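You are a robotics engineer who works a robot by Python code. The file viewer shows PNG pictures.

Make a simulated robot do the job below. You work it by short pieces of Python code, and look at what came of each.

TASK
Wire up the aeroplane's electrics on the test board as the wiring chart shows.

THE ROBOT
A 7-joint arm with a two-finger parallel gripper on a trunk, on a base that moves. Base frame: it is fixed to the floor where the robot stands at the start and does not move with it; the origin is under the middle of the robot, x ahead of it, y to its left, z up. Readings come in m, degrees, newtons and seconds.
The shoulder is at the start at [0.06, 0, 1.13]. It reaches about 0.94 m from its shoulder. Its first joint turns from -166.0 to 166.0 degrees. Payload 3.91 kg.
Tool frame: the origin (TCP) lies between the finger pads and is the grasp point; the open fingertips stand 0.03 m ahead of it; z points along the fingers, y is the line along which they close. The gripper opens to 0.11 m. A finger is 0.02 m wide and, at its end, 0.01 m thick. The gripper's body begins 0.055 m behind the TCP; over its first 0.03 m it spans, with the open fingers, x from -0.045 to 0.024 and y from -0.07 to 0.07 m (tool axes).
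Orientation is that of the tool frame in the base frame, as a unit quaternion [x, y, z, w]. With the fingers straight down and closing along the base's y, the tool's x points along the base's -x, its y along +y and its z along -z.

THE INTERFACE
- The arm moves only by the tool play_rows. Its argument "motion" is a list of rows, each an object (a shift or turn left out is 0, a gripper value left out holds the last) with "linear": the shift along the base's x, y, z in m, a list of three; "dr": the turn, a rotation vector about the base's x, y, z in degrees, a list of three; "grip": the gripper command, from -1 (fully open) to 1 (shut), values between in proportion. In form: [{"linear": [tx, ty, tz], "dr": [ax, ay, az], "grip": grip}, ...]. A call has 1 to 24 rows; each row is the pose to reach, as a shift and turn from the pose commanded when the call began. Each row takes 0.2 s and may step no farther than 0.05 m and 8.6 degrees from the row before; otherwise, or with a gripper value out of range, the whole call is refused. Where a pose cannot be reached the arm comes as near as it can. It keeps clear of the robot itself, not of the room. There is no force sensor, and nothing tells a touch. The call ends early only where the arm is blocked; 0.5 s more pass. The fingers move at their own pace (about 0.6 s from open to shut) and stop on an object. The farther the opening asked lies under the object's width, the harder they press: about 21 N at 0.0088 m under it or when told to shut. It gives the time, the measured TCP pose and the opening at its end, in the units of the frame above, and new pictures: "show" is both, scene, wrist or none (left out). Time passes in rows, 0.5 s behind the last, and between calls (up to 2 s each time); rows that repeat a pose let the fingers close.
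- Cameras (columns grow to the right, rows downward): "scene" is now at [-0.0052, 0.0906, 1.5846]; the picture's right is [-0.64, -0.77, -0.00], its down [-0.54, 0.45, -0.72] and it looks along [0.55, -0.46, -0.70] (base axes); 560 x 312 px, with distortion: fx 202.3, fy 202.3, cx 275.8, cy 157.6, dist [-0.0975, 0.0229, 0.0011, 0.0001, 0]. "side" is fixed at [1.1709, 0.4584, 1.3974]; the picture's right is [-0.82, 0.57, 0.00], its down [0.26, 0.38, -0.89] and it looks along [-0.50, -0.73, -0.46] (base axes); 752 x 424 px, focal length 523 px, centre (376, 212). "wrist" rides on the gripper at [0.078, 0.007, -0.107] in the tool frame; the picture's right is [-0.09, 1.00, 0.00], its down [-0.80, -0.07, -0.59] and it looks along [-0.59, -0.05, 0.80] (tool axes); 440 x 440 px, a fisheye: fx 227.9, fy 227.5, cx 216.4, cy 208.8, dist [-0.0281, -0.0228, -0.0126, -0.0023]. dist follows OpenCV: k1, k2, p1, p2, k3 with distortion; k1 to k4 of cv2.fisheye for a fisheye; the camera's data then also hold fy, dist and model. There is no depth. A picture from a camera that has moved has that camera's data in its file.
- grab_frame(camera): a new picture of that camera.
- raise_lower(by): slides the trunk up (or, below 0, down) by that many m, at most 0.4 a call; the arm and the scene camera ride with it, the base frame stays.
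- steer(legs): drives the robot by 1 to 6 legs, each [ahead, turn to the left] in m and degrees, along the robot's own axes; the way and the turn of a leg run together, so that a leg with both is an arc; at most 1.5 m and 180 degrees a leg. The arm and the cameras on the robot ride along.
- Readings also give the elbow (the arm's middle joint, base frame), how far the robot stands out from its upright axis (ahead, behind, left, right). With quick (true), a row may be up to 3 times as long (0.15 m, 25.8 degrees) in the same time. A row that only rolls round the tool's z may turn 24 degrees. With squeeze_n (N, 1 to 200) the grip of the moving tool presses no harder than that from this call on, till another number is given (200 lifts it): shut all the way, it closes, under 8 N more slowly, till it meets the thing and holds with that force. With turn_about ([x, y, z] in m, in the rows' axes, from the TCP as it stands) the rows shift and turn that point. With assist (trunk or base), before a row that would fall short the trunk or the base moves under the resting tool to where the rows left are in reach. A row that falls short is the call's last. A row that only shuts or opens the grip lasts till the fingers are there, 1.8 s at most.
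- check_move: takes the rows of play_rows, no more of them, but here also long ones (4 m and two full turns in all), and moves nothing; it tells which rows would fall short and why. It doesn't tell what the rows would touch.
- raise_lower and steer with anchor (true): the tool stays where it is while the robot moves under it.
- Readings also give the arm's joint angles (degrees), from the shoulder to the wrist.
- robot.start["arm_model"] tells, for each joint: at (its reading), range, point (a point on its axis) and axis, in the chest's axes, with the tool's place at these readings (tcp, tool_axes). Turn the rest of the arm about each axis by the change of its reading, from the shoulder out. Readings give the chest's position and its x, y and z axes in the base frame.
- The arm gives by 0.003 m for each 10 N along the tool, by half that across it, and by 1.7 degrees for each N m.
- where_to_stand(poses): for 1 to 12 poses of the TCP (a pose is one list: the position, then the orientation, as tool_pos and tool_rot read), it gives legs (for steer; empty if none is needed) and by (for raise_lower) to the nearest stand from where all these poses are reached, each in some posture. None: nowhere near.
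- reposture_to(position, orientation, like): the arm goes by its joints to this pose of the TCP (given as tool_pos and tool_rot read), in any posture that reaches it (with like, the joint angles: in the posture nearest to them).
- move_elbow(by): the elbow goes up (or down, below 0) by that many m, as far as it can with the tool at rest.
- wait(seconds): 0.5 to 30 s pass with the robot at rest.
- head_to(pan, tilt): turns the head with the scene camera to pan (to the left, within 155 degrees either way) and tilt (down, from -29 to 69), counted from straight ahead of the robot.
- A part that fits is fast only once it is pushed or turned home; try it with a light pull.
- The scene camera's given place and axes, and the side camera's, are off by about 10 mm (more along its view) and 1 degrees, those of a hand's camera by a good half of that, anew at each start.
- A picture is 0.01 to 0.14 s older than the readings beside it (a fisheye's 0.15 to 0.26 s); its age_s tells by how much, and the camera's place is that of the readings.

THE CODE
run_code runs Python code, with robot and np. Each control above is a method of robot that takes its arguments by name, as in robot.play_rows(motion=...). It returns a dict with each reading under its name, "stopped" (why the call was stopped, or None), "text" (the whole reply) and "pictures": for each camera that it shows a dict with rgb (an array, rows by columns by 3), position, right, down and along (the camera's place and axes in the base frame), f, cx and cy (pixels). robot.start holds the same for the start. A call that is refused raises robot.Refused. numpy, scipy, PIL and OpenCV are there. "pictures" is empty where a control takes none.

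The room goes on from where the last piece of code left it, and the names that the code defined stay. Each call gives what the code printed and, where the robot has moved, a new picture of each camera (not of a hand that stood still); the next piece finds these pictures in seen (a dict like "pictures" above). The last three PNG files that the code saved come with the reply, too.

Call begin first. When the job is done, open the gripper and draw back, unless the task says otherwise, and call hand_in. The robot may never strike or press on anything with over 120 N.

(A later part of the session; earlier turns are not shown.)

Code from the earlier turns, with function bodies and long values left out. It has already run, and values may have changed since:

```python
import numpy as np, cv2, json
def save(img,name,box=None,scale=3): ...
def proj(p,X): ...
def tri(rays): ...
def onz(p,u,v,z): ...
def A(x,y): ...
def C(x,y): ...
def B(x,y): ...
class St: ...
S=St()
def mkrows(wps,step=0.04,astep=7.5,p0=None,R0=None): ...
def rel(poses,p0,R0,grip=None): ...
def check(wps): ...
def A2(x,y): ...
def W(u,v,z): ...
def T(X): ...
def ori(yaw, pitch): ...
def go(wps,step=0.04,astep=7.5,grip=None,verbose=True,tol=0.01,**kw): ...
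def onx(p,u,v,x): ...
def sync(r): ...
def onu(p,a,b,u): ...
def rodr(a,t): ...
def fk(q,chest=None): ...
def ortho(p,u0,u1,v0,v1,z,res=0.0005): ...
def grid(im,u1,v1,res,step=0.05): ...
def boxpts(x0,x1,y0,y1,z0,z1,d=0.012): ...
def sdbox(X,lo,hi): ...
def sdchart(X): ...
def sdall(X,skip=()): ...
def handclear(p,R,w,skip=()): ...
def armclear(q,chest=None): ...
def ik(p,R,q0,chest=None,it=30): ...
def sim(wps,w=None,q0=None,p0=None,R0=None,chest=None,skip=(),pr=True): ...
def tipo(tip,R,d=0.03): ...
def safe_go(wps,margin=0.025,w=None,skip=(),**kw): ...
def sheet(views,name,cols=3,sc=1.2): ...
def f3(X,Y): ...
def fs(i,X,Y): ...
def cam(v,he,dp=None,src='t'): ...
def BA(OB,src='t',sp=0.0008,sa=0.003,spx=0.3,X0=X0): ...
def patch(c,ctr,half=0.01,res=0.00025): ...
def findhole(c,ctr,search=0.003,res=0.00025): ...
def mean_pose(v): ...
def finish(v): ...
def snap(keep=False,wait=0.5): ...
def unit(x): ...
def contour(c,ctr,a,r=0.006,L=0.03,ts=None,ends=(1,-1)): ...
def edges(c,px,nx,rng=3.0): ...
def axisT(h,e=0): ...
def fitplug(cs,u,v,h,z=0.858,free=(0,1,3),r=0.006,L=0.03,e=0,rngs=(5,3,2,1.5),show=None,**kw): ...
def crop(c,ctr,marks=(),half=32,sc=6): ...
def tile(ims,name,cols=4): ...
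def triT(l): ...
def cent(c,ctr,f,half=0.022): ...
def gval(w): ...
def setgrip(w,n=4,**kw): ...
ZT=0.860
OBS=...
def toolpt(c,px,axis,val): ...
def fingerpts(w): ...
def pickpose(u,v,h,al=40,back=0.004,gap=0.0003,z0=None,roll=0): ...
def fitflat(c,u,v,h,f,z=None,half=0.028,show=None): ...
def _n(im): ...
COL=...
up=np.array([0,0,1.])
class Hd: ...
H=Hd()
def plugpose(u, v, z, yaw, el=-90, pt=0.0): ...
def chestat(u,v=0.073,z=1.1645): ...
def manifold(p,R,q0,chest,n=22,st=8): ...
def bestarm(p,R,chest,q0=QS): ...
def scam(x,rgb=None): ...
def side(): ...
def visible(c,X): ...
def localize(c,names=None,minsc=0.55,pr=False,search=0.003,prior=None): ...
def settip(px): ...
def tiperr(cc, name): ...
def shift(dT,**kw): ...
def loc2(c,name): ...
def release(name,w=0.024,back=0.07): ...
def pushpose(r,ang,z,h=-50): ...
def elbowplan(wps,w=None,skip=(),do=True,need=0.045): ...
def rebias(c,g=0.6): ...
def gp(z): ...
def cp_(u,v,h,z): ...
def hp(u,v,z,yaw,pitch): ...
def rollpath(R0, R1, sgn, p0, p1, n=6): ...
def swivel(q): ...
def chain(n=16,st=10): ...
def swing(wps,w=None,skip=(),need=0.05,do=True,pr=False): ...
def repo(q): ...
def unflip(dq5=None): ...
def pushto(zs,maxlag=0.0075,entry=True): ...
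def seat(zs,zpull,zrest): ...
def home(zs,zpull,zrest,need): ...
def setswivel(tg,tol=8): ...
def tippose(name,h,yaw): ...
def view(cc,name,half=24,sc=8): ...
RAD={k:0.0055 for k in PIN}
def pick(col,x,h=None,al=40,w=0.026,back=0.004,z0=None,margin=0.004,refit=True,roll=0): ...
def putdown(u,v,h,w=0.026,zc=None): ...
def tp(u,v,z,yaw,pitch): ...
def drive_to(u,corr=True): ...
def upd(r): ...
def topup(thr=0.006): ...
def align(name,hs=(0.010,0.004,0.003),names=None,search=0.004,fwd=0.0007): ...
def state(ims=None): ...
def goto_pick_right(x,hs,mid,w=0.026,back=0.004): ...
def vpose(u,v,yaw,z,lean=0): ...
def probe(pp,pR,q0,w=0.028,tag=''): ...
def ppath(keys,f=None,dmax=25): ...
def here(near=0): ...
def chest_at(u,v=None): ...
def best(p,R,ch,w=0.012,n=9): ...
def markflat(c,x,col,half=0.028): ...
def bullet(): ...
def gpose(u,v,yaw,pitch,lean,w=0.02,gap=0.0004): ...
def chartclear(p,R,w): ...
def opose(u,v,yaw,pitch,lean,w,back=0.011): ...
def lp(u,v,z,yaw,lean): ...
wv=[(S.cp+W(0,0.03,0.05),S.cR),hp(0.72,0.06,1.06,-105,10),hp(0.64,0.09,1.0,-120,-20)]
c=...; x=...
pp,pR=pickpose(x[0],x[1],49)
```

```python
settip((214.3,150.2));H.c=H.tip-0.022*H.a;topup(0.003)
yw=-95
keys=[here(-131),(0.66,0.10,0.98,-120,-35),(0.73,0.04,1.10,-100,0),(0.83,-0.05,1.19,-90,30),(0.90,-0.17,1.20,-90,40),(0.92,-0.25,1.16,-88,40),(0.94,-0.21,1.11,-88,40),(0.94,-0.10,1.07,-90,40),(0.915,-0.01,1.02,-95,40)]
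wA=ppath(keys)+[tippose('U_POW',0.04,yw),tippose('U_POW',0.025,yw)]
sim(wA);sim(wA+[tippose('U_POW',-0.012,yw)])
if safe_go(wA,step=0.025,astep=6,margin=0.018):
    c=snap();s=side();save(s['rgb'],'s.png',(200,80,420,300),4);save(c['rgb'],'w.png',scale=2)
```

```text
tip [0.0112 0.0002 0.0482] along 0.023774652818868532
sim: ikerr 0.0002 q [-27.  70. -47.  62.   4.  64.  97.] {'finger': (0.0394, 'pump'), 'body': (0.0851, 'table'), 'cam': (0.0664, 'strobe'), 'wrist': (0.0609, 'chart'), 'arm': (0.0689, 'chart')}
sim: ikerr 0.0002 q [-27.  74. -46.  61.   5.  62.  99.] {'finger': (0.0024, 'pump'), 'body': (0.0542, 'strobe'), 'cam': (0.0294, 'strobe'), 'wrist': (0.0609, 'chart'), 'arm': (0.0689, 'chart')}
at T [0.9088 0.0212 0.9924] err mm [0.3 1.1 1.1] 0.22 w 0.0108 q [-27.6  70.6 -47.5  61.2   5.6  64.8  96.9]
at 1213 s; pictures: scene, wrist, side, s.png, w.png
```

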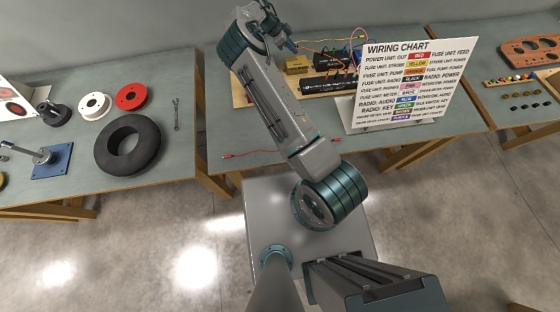

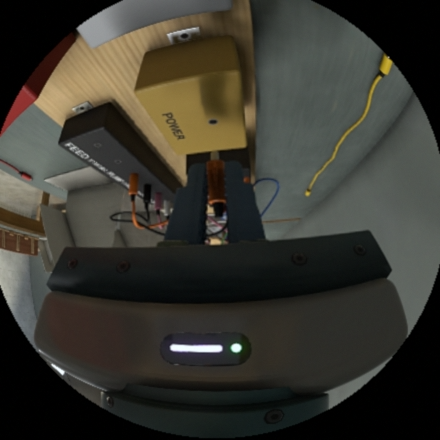

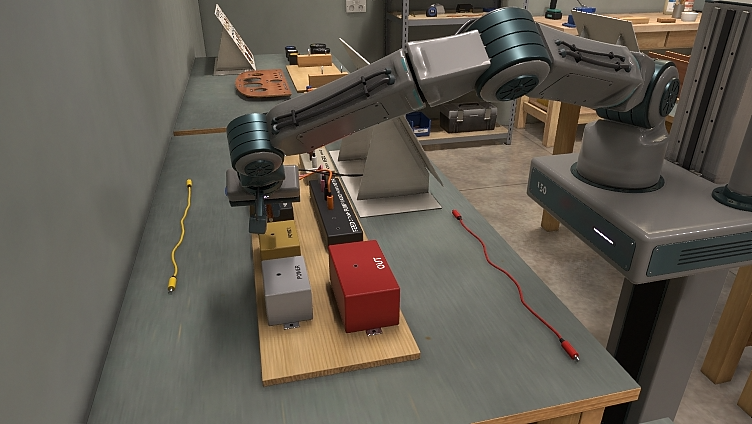

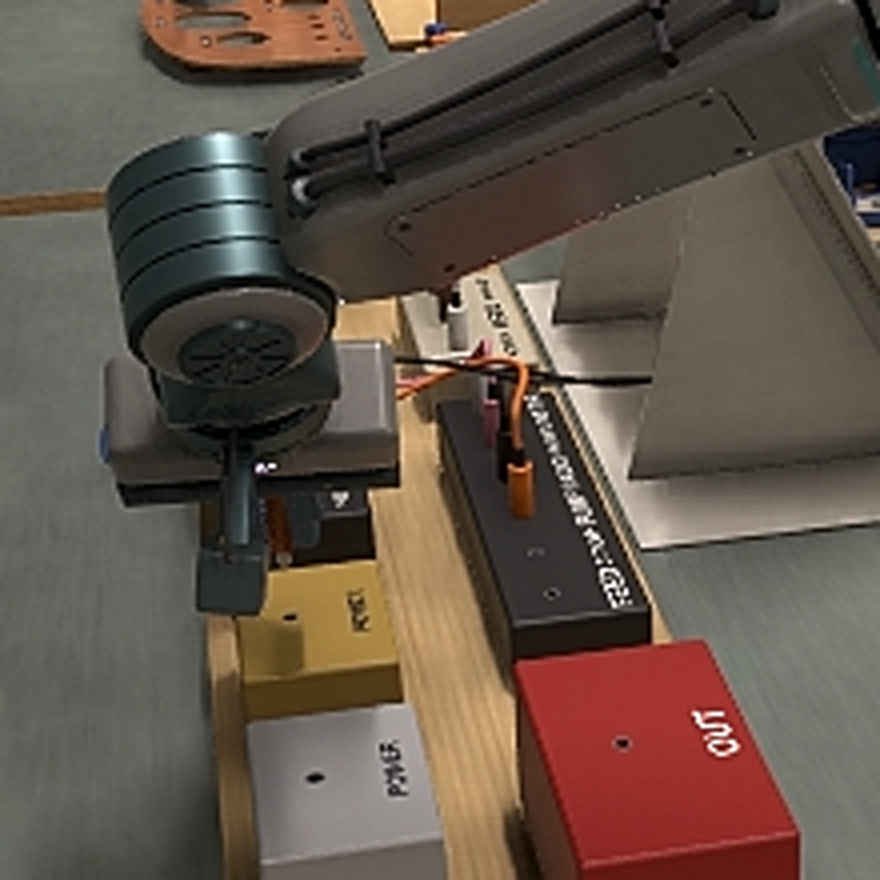

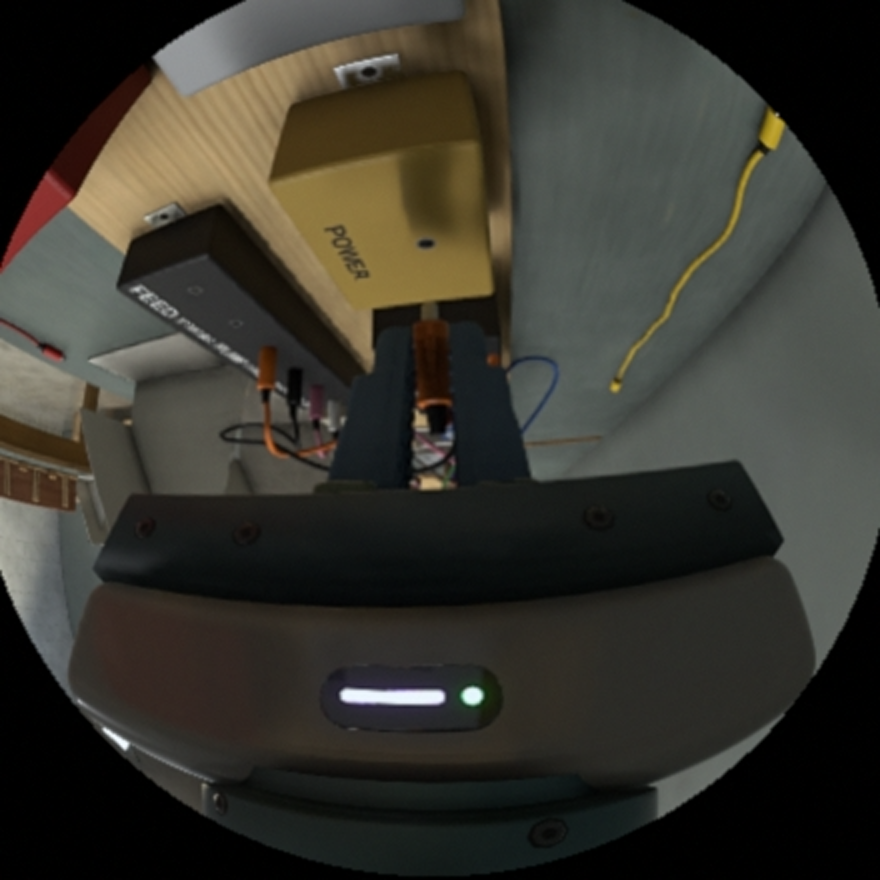

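```python
e=align('U_POW',names=['U_POW','F_FEED','F_STROBE'],search=0.005)
```

```text
err mm [ 0.28  1.62 26.59] ['U_POW', 'F_FEED']
  err mm [-0.3   0.2  10.52] ['U_POW', 'F_FEED']
  err mm [0.07 0.27 4.33] ['U_POW', 'F_FEED']
loc [('U_POW', 0.94)] d mm [-0.92  0.22 -0.21] res px 0.06
  final err mm [-0.17 -1.16  3.07] True axis [-0.0002  0.0052 -1.    ]
at 1217 s; pictures: scene, wrist, side, a.png
```

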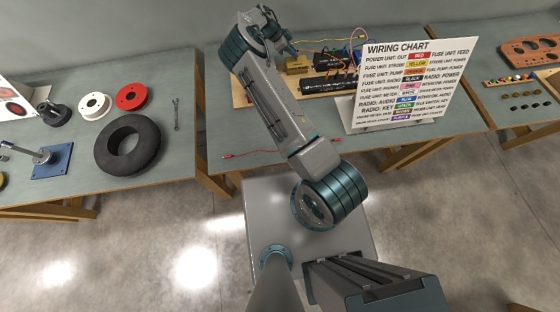

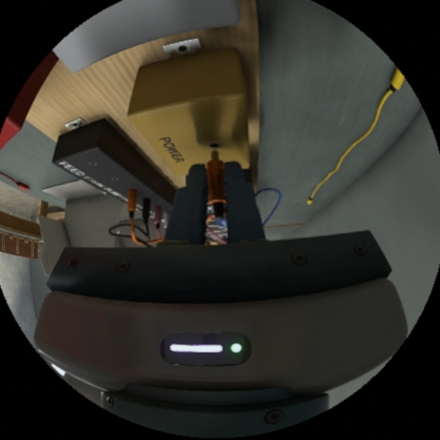

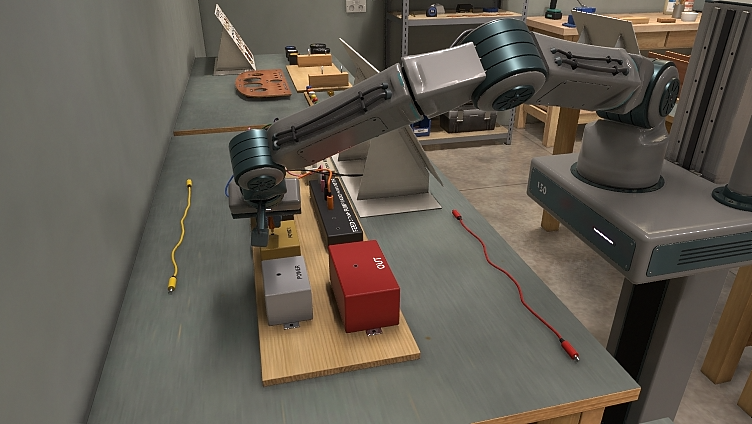

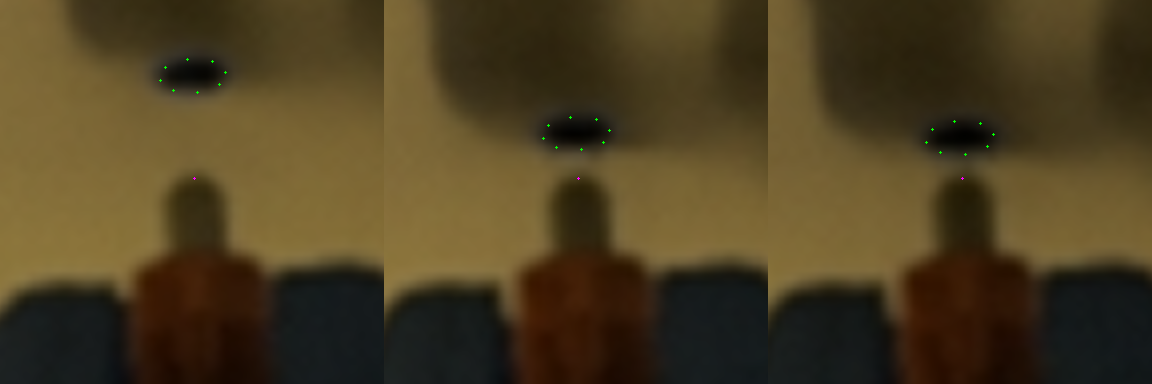

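```python
print(bullet())
```

```text
cmd [0.  0.  0.5] true [-1.7  0.6 -0.1] lag -0.6 w 0.0108 n 2
  cmd [ 0.  0. -3.] true [-1.   0.7 -2.6] lag 0.4 w 0.0108 n 1
  cmd [ 0.   0.  -5.5] true [-1.1  0.2 -4.7] lag 0.8 w 0.0108 n 1
  cmd [ 0.  0. -9.] true [-1.   0.4 -5.7] lag 3.3 w 0.0108 n 0
  cmd [  0.   0. -12.] true [-1.2  0.5 -8.6] lag 3.4 w 0.0108 n 1
  cmd [  0.   0. -14.] true [ -1.2   0.3 -12.1] lag 1.9 w 0.0108 n 0
  cmd [  0.    0.  -15.5] true [ -1.5   0.3 -11.8] lag 3.7 w 0.0108 n 0
  cmd [  0.    0.  -16.5] true [ -1.5   0.3 -11.8] lag 4.7 w 0.0108 n 0
  cmd [ 0.  0. -8.] true [ -1.5   1.  -11.3] lag -3.3 w 0.0108 n 2
  cmd [ 0.   0.  -9.8] true [ -0.7  -1.  -11.5] lag -1.7 w 0.0108 n 0
  cmd [  0.    0.  -16.5] true [ -1.4  -0.5 -11.1] lag 5.4 w 0.0108 n 1
  cmd [  0.   0. -11.] true [ -3.3   1.7 -11.1] lag -0.1 w 0.0108 n 1
True
at 1231 s; pictures: scene, wrist, side, b0.png, b1.png, b.png
```

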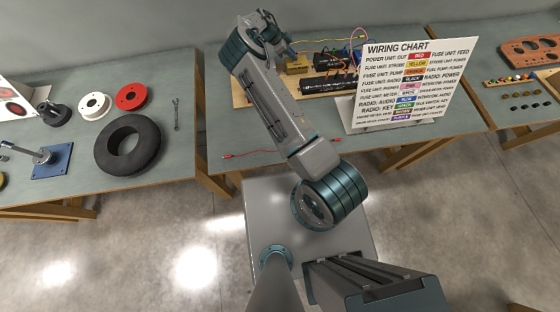

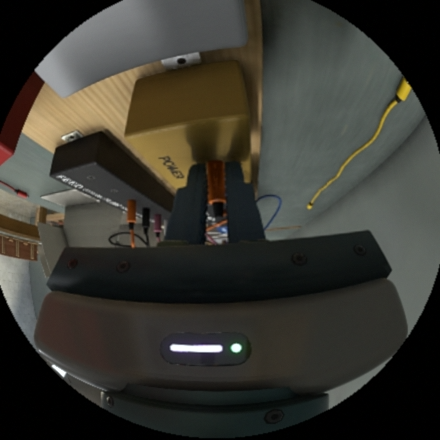

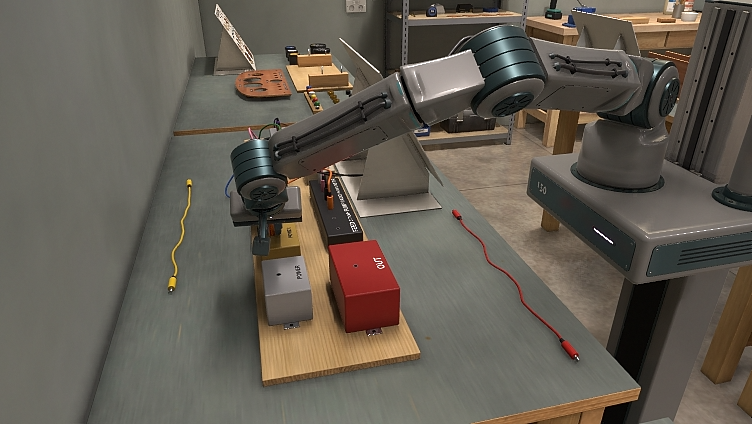

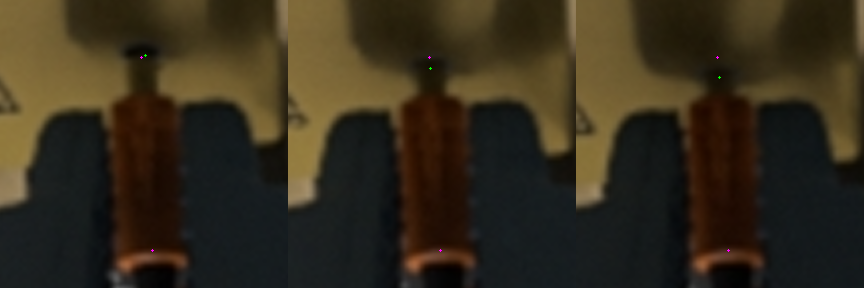

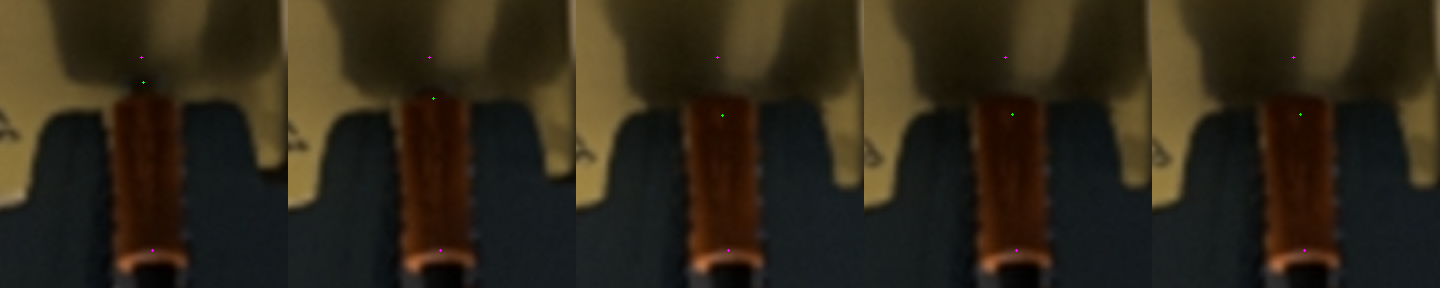

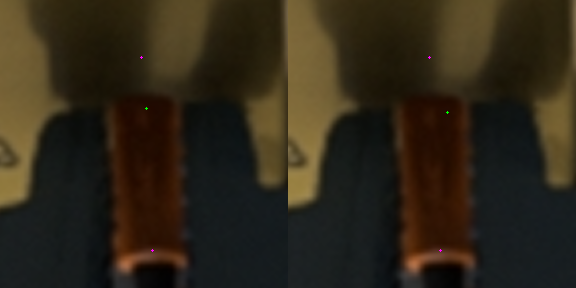

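```python
release('U_POW');c=snap();save(c['rgb'],'w.png',(70,40,330,260),3);topup(0.003)
safe_go([(S.cp+W(-0.02,0.04,0.08),S.cR)],step=0.03,margin=0.015)
s=side();save(s['rgb'],'s.png',(200,80,420,300),4)
print(OBS)
for nm in('F_STROBE','F_FEED','S_POW','P_OUT'):
    print(nm,[(yw,)+min(v for k,v in handclear(*tippose(nm,-0.011,yw),0.024,()).items() if k!='finger') for yw in(-20,-35,-50,-65,-80,-95,-110,-125,-140,-160)])
for h in(90,85,80,75,70): print(h,{k:v for k,v in handclear(*pickpose(1.088,0.031,h),0.026,()).items() if k!='finger'})
```

```text
at T [0.8917 0.1045 1.0883] err mm [-0.8  0.9  1.8] 0.28 w 0.0238 q [-35.5  62.6 -49.2  60.6   3.2  75.8  98.6]
{'board': ([0.722, -0.692, 0.8], [0.946, 0.296, 0.872]), 'power': ([0.735, 0.097, 0.8], [0.815, 0.238, 0.9425]), 'strobe': ([0.862, 0.102, 0.8], [0.931, 0.194, 0.9325]), 'pump': ([0.862, -0.048, 0.8], [0.931, 0.044, 0.9225]), 'radio': ([0.862, -0.248, 0.8], [0.931, -0.097, 0.9275]), 'intercom': ([0.862, -0.393, 0.8], [0.931, -0.292, 0.9222]), 'talk': ([0.862, -0.503, 0.8], [0.931, -0.431, 0.9122]), 'probe': ([0.8, -0.643, 0.8], [0.87, -0.541, 0.9175]), 'fuse': ([0.738, -0.265, 0.8], [0.806, 0.002, 0.9072]), 'meter': ([0.738, -0.467, 0.8], [0.806, -0.317, 0.9072]), 'wall': ([1.163, -2, 0], [2, 2, 3]), 'lefttable': ([0.3, 0.45, 0], [1.3, 2, 0.9])}
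F_STROBE [(-20, 0.0408, 'chart'), (-35, 0.0537, 'chart'), (-50, 0.0408, 'power'), (-65, 0.0052, 'power'), (-80, 0.0052, 'power'), (-95, 0.0052, 'power'), (-110, 0.0108, 'power'), (-125, 0.0267, 'pump'), (-140, 0.0015, 'plug U_POW'), (-160, 0.0001, 'plug U_POW')]
F_FEED [(-20, 0.0466, 'power'), (-35, 0.0375, 'power'), (-50, 0.0325, 'power'), (-65, 0.0052, 'power'), (-80, 0.0052, 'power'), (-95, 0.0052, 'power'), (-110, 0.0106, 'power'), (-125, 0.0152, 'strobe'), (-140, 0.0162, 'strobe'), (-160, 0.0092, 'plug U_POW')]
S_POW [(-20, 0.0304, 'power'), (-35, 0.0304, 'power'), (-50, 0.0408, 'power'), (-65, 0.0502, 'power'), (-80, 0.0544, 'power'), (-95, 0.0647, 'power'), (-110, 0.0648, 'strobe'), (-125, 0.0648, 'strobe'), (-140, 0.0661, 'strobe'), (-160, 0.0432, 'wall')]
P_OUT [(-20, 0.0597, 'power'), (-35, 0.0595, 'power'), (-50, 0.0595, 'power'), (-65, 0.0595, 'power'), (-80, 0.0595, 'power'), (-95, 0.0597, 'power'), (-110, 0.0596, 'power'), (-125, 0.0597, 'power'), (-140, 0.0607, 'power'), (-160, 0.0551, 'strobe')]
90 {'body': (0.018, 'wall'), 'cam': (0.045, 'wall'), 'wrist': (0.007, 'wall')}
85 {'body': (0.0223, 'wall'), 'cam': (0.0476, 'wall'), 'wrist': (0.0225, 'wall')}
80 {'body': (0.0271, 'wall'), 'cam': (0.0503, 'wall'), 'wrist': (0.0378, 'wall')}
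75 {'body': (0.0281, 'table'), 'cam': (0.0533, 'wall'), 'wrist': (0.053, 'wall')}
70 {'body': (0.0281, 'table'), 'cam': (0.0564, 'wall'), 'wrist': (0.0563, 'plug R_POW')}
at 1235 s; pictures: scene, wrist, side, w.png, s.png
```

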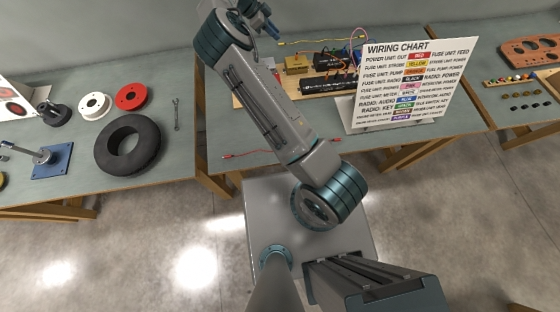

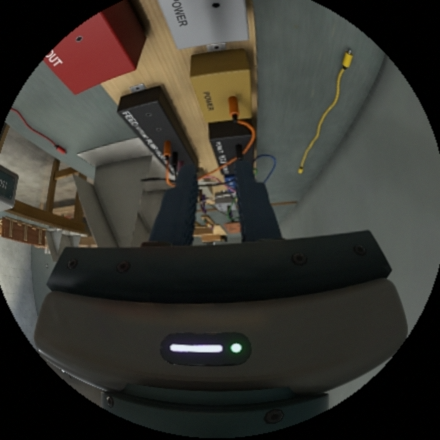

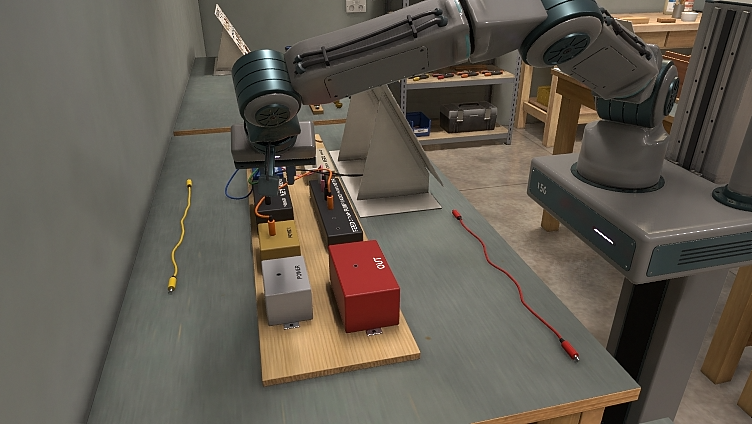

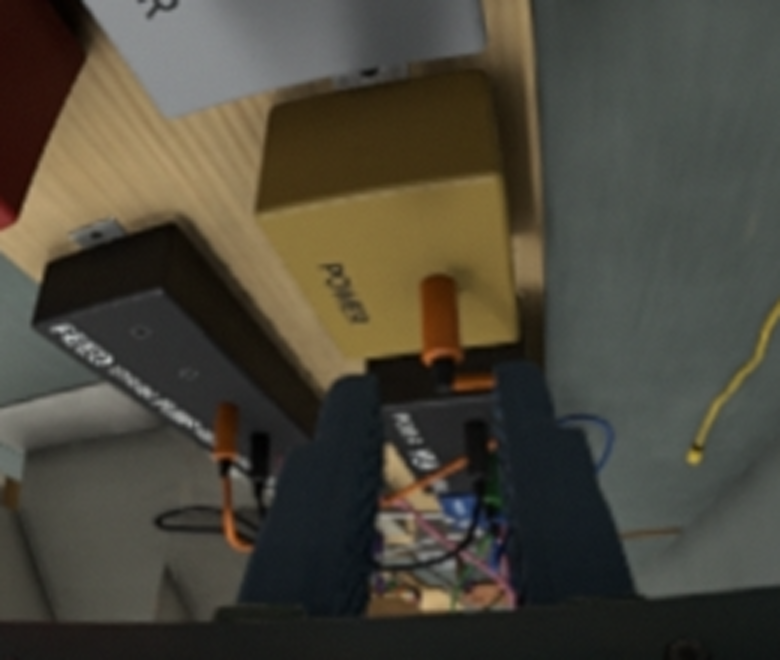

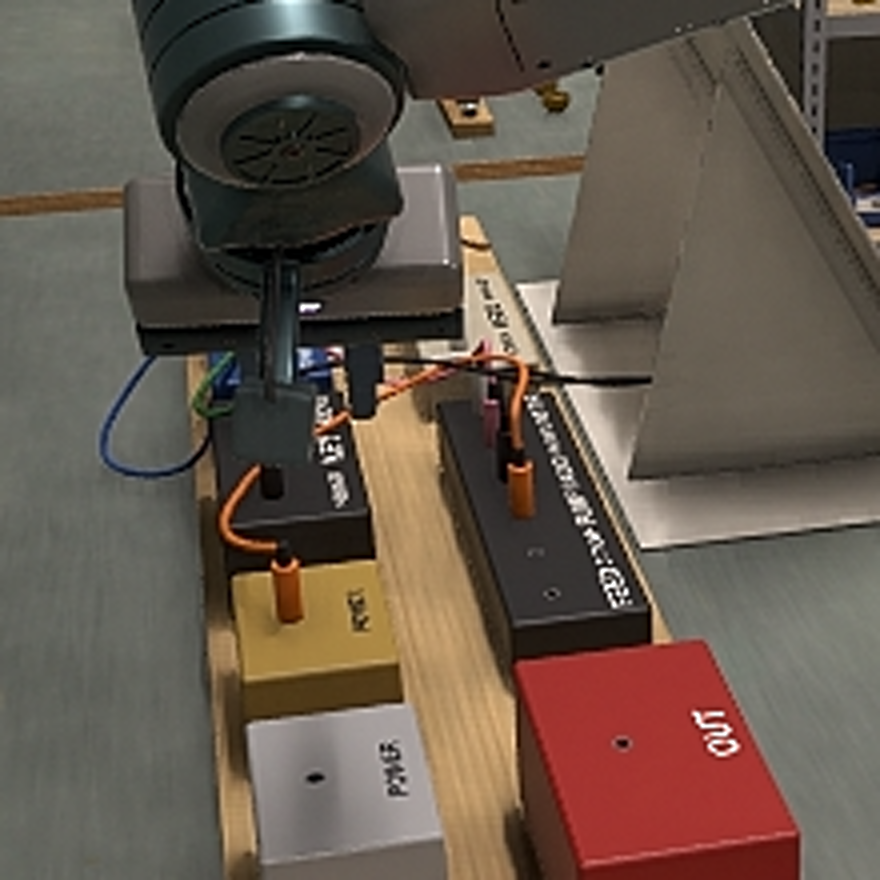

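```python
topup(0.002)
r=upd(robot.steer(legs=[[0.20,0]],anchor=True));print(r['stopped'],T(np.array(r['chest position'])),T(S.p-S.cp),S.q,swivel(S.q))
c=snap();sh=[];x,sc=fitflat(c,1.088,0.031,90,COL['yellow'],z=ZT+RAD['yellow'],show=sh);print(x,sc);tile(sh,'a.png')
pp,pR=pickpose(x[0],x[1],79)
keys=[here(-95),(0.99,0.05,1.06,-98,0),(1.06,0.03,0.99,-101,-45)]
sim(ppath(keys)+[(pp+0.07*up,pR),(pp,pR)],w=0.026)
```

```text
None [0.4031 0.0734 1.1644] [ 0.0048 -0.001   0.0034] [-63.5  43.5 -59.9 110.3  -2.4  55.2 105.3] 37.1930777645232
[ 1.088   0.0305 90.    ] 0.48
sim: ikerr 0.0 q [ 14.  71. -11.  68.  66.  72.  42.] {'finger': (0.0003, 'table'), 'body': (0.0281, 'wall'), 'cam': (0.0509, 'wall'), 'wrist': (0.0409, 'wall'), 'arm': (0.0489, 'wall')}
at 1240 s; pictures: scene, wrist, side, a.png
```

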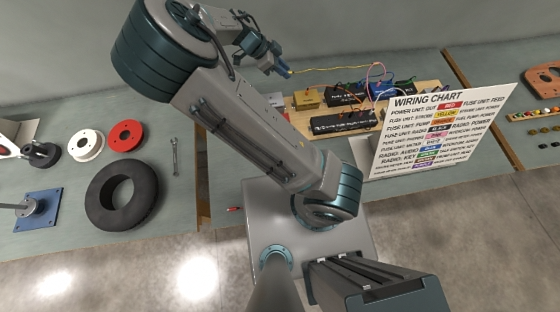

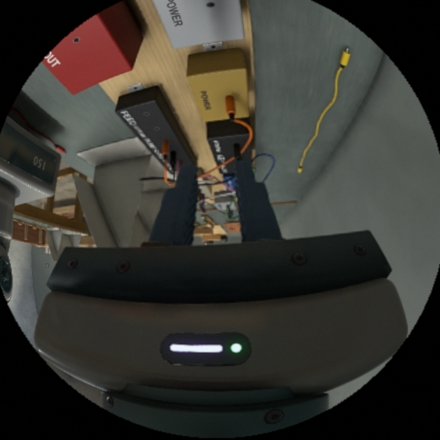

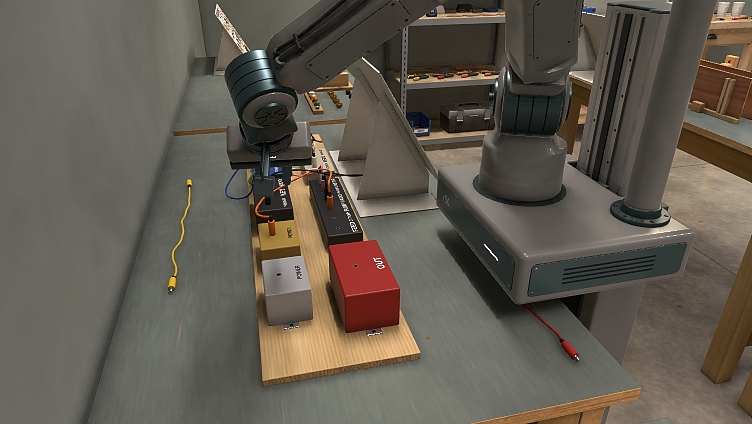

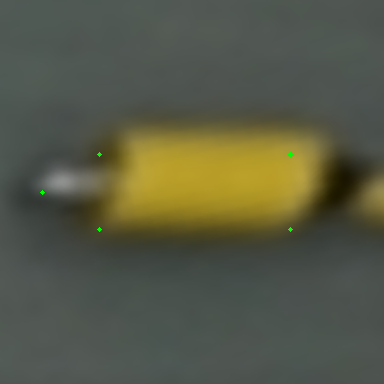

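```python
setgrip(0.026);x=np.array([1.089,0.029,90.]);pp,pR=pickpose(x[0],x[1],80)
if safe_go(ppath(keys)+[(pp+0.07*up,pR)],step=0.025,margin=0.02):
    topup(0.003);print(pick('yellow',x,h=80,back=0.004))
```

```text
at T [1.0892 0.0085 0.9594] err mm [ 3.8 -0.3  2.2] 0.27 w 0.0257 q [ 14.2  63.8 -11.4  69.8  62.8  75.4  46.3]
fit [ 1.0873  0.0323 90.    ] 0.74
at pick: off [1.2 0.6 1.4]
width 0.0106
in hand [-0.0045 -0.0006  0.0299] heading off -1.5 0.74
tip px [[214.6859 153.6305]] (crop: col=171+x/5, row=120+y/5)
True
at 1253 s; pictures: scene, wrist, side, a.png
```

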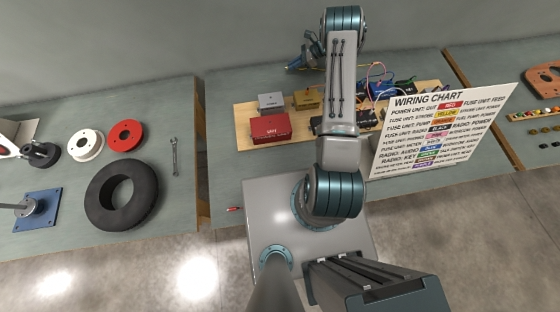

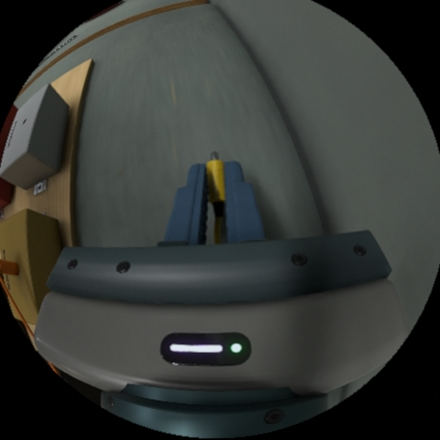

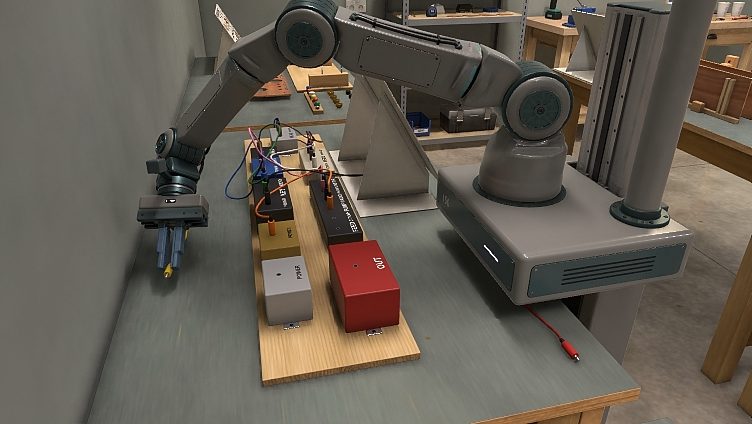

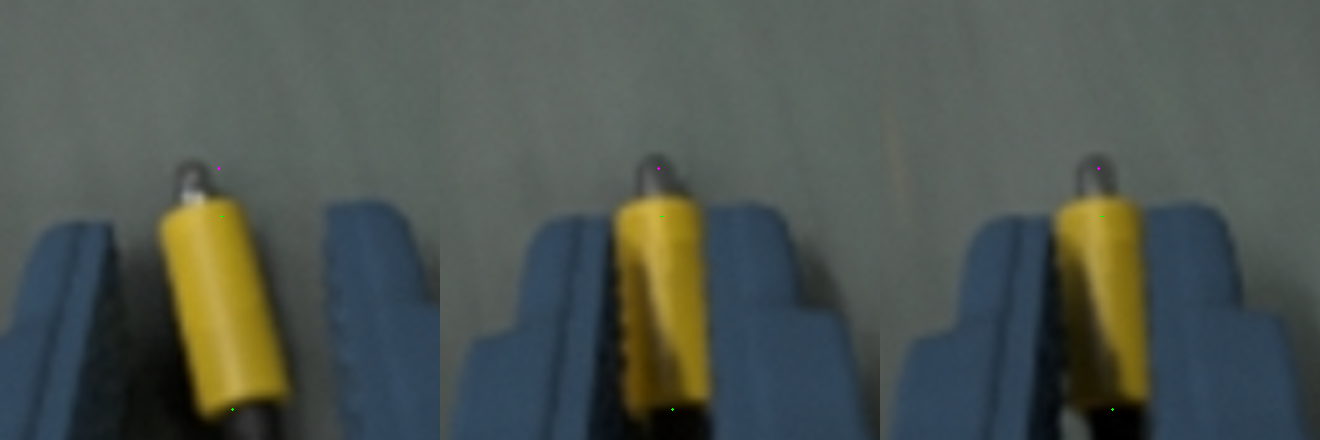

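```python
settip((214.3,150.5));H.c=H.tip-0.022*H.a
yw=-90
keys=[here(-100),(1.065,0.09,0.93,-98,-45),(1.04,0.14,0.98,-93,-10),(0.97,0.15,1.01,-90,30),(0.92,0.148,1.005,-90,40)]
wA=ppath(keys)+[tippose('S_POW',0.025,yw)]
sim(wA);sim(wA+[tippose('S_POW',-0.012,yw)])
if safe_go(wA,step=0.018,astep=6,margin=0.018):
    c=snap();s=side();save(s['rgb'],'s.png',(140,120,400,340),3.5);save(c['rgb'],'w.png',scale=2)
```

```text
tip [0.0109 0.0002 0.0483] along 0.024063658070312542
sim: ikerr 0.0 q [-66.  56. -56. 106.   8.  51. 105.] {'finger': (0.0393, 'strobe'), 'body': (0.0344, 'wall'), 'cam': (0.0575, 'wall'), 'wrist': (0.0434, 'wall'), 'arm': (0.0514, 'wall')}
sim: ikerr 0.0 q [-65.  60. -53. 106.  10.  48. 106.] {'finger': (0.0023, 'strobe'), 'body': (0.0344, 'wall'), 'cam': (0.0575, 'wall'), 'wrist': (0.0434, 'wall'), 'arm': (0.0514, 'wall')}
at T [0.9074 0.1718 1.0022] err mm [0.6 1.2 1. ] 0.15 w 0.0105 q [-66.9  57.  -56.3 105.9   9.2  51.5 104.1]
at 1259 s; pictures: scene, wrist, side, s.png, w.png
```

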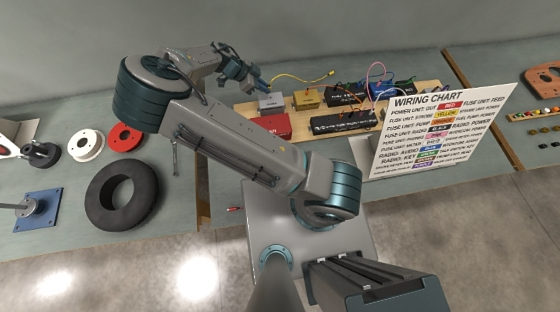

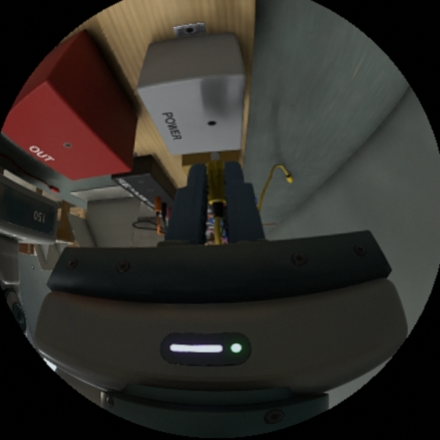

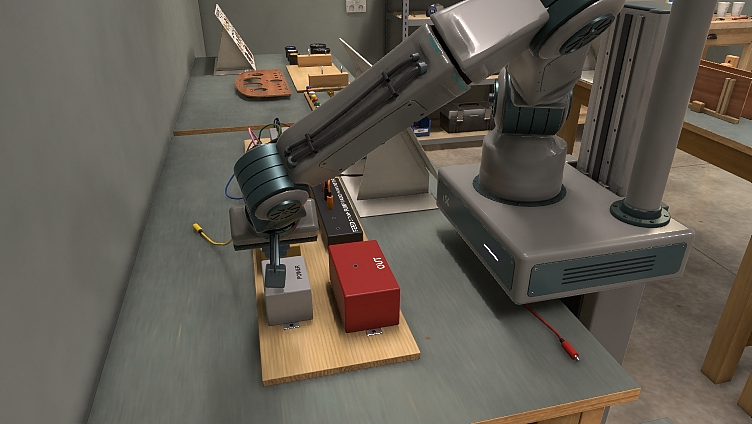

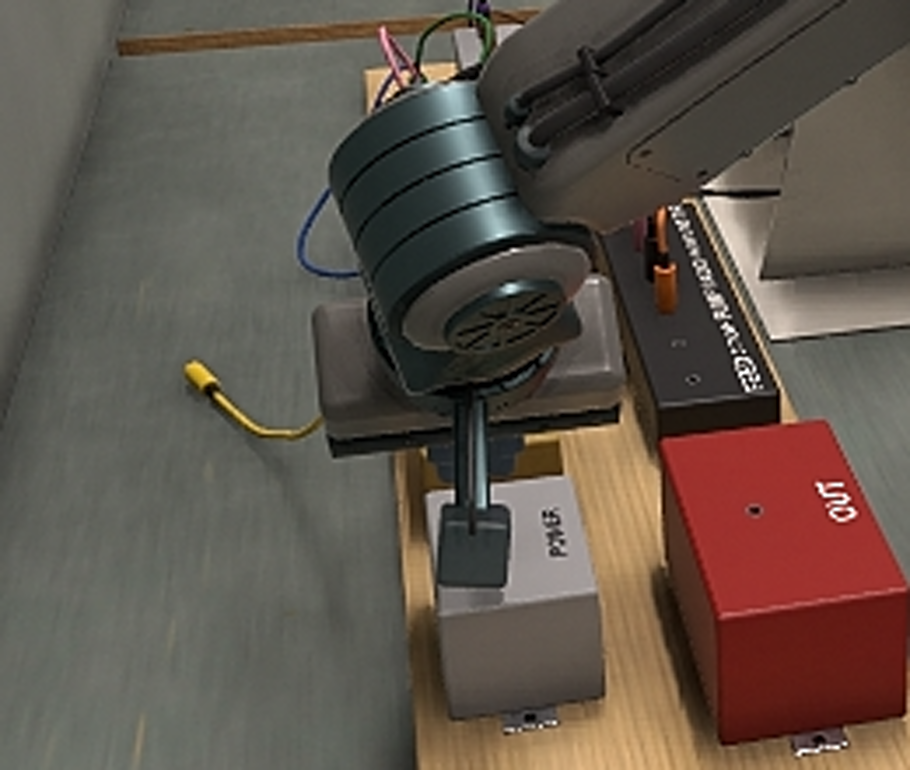

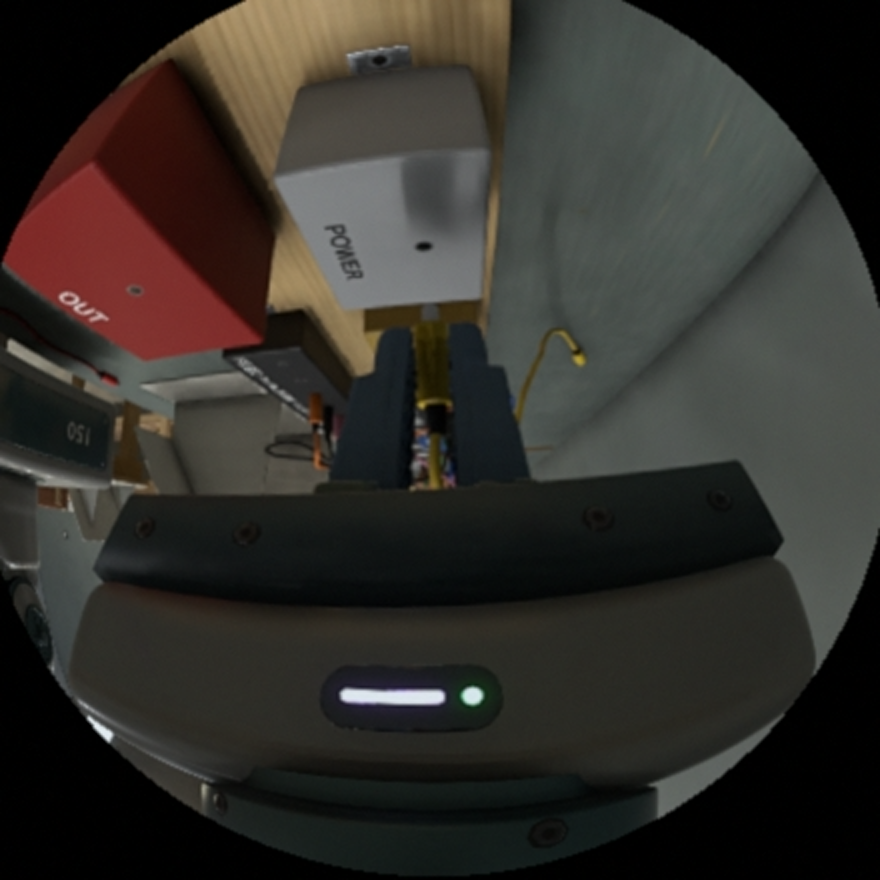

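```python
e=align('S_POW',names=['S_POW','P_OUT'],search=0.005)
```

```text
err mm [ 1.13  3.46 26.76] ['S_POW', 'P_OUT']
  err mm [-0.31 -0.74 10.01] ['S_POW', 'P_OUT']
  err mm [-0.34 -0.32  4.35] ['S_POW', 'P_OUT']
loc [('S_POW', 0.95), ('P_OUT', 0.89)] d mm [0.32 1.   0.68] res px 0.15
  final err mm [-0.24 -0.28  2.9 ] True axis [ 0.0037  0.0008 -1.    ]
at 1263 s; pictures: scene, wrist, side, a.png
```

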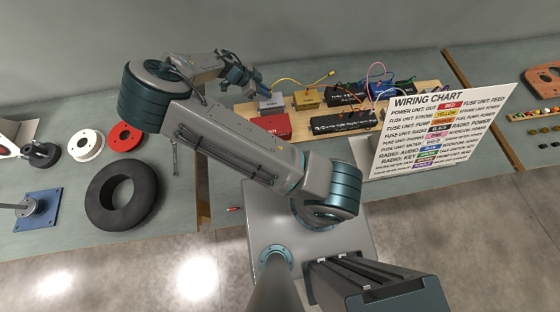

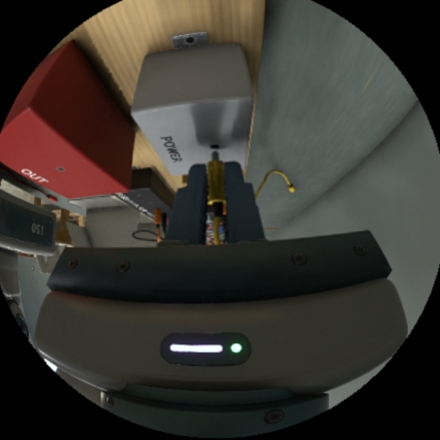

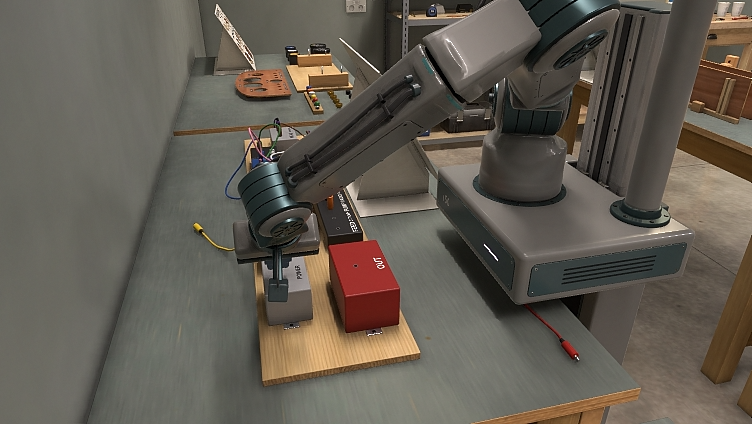

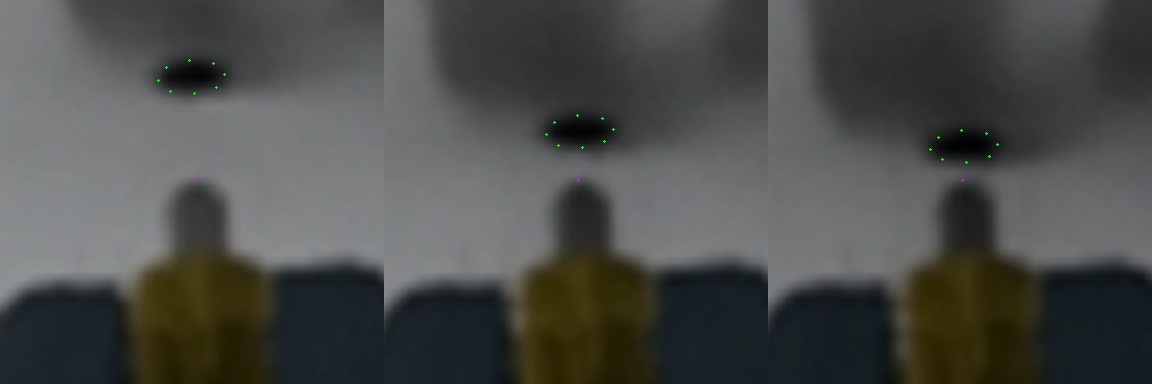

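```python
print(bullet())
```

```text
cmd [0.  0.  0.5] true [0.2 0.1 0.9] lag 0.4 w 0.0105 n 1
  cmd [ 0.  0. -3.] true [ 0.9  0.5 -2.6] lag 0.4 w 0.0106 n 1
  cmd [ 0.   0.  -5.5] true [ 0.7  0.4 -3.4] lag 2.1 w 0.0106 n 1
  cmd [ 0.  0. -9.] true [-0.2 -0.6 -5.6] lag 3.4 w 0.0105 n 1
  cmd [  0.   0. -12.] true [ 0.7  0.1 -8.2] lag 3.8 w 0.0105 n 1
  cmd [  0.   0. -14.] true [  0.5  -0.2 -10.1] lag 3.9 w 0.0105 n 1
  cmd [  0.    0.  -15.5] true [  0.6   0.1 -10.2] lag 5.3 w 0.0105 n 1
  cmd [  0.    0.  -16.5] true [  0.5   0.1 -10.4] lag 6.1 w 0.0105 n 1
  cmd [ 0.  0. -8.] true [  0.7   0.4 -10.2] lag -2.2 w 0.0105 n 1
  cmd [ 0.   0.  -9.8] true [  0.8   0.4 -10.1] lag -0.3 w 0.0105 n 1
  cmd [  0.    0.  -16.5] true [  0.6   0.7 -10.2] lag 6.3 w 0.0105 n 1
  cmd [  0.   0. -11.] true [  1.    0.6 -10.1] lag 0.9 w 0.0105 n 1
True
at 1276 s; pictures: scene, wrist, side, b0.png, b1.png, b.png
```

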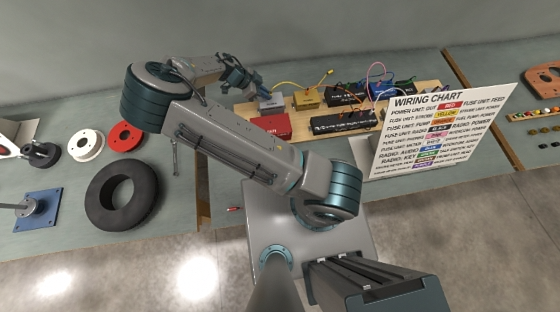

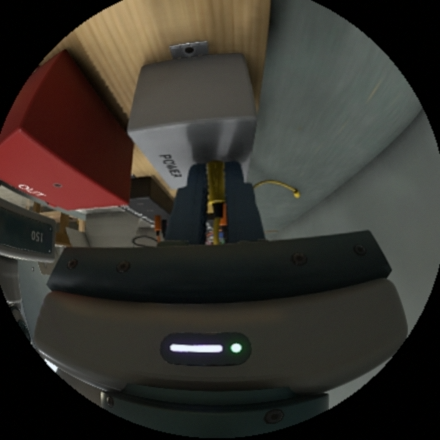

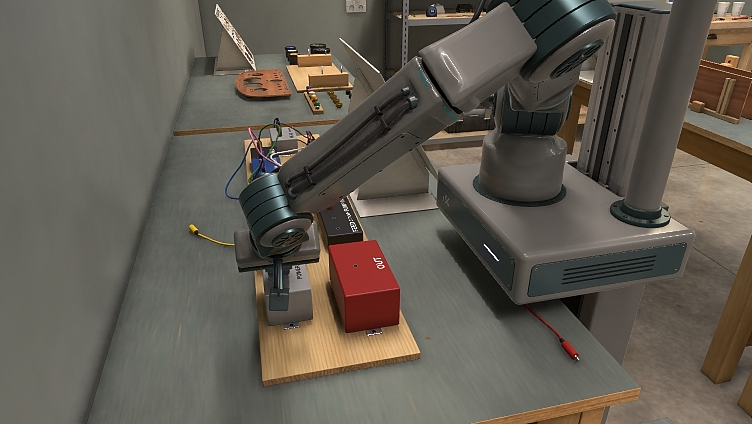

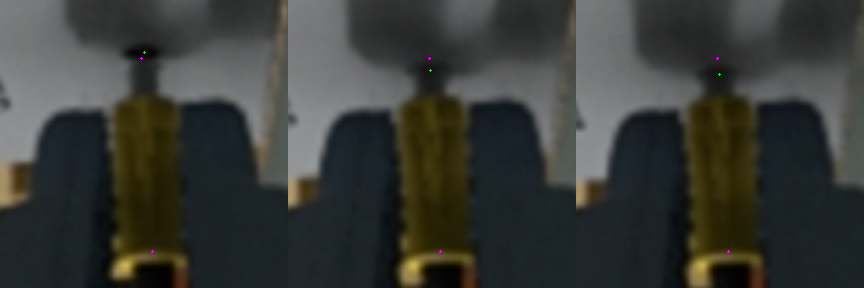

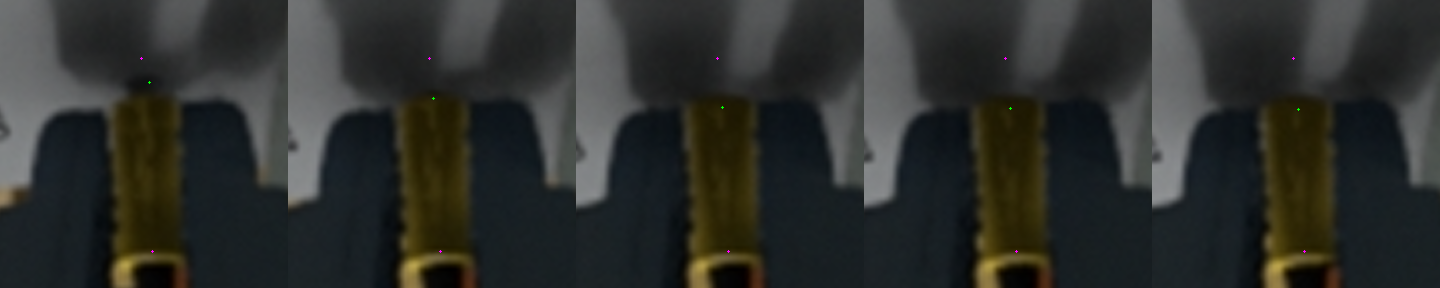

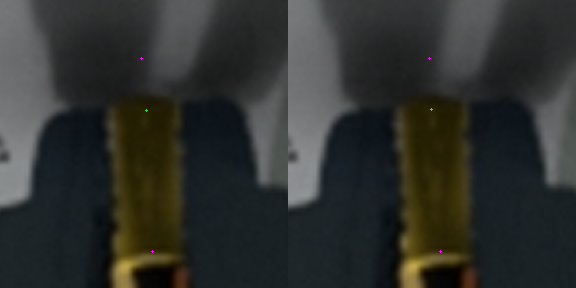

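```python
release('S_POW');c=snap();save(c['rgb'],'w.png',(90,40,350,260),3);topup(0.003)
wv=[(S.cp+0.07*up,S.cR),hp(1.0,0.05,1.10,-85,25),hp(1.03,-0.09,1.03,-75,20)]
sim(wv)
if safe_go(wv,step=0.03,margin=0.02):
    c=snap();s=side();X=T(onz(s,193,230.5,ZT+0.0055));print(X)
    sh=[];x,sc=fitflat(c,X[0],X[1],-65,COL['yellow'],z=ZT+RAD['yellow'],show=sh);print(x,sc,swivel(S.q));tile(sh,'a.png')
```

```text
sim: ikerr 0.0 q [-20.  44. -42.  92.  15.  43.  54.] {'finger': (0.0572, 'plug S_POW'), 'body': (0.0812, 'wall'), 'cam': (0.1329, 'wall'), 'wrist': (0.0869, 'wall'), 'arm': (0.0949, 'wall')}
at T [ 1.0255 -0.0779  1.0602] err mm [-0.8 -1.1  1.7] 0.53 w 0.0234 q [-19.1  43.8 -41.9  92.5  14.4  43.6  54.2]
[ 1.063  -0.1582  0.8655]
[  1.0617  -0.162  -68.    ] 0.59 27.980471460246356
at 1283 s; pictures: scene, wrist, side, w.png, a.png
```

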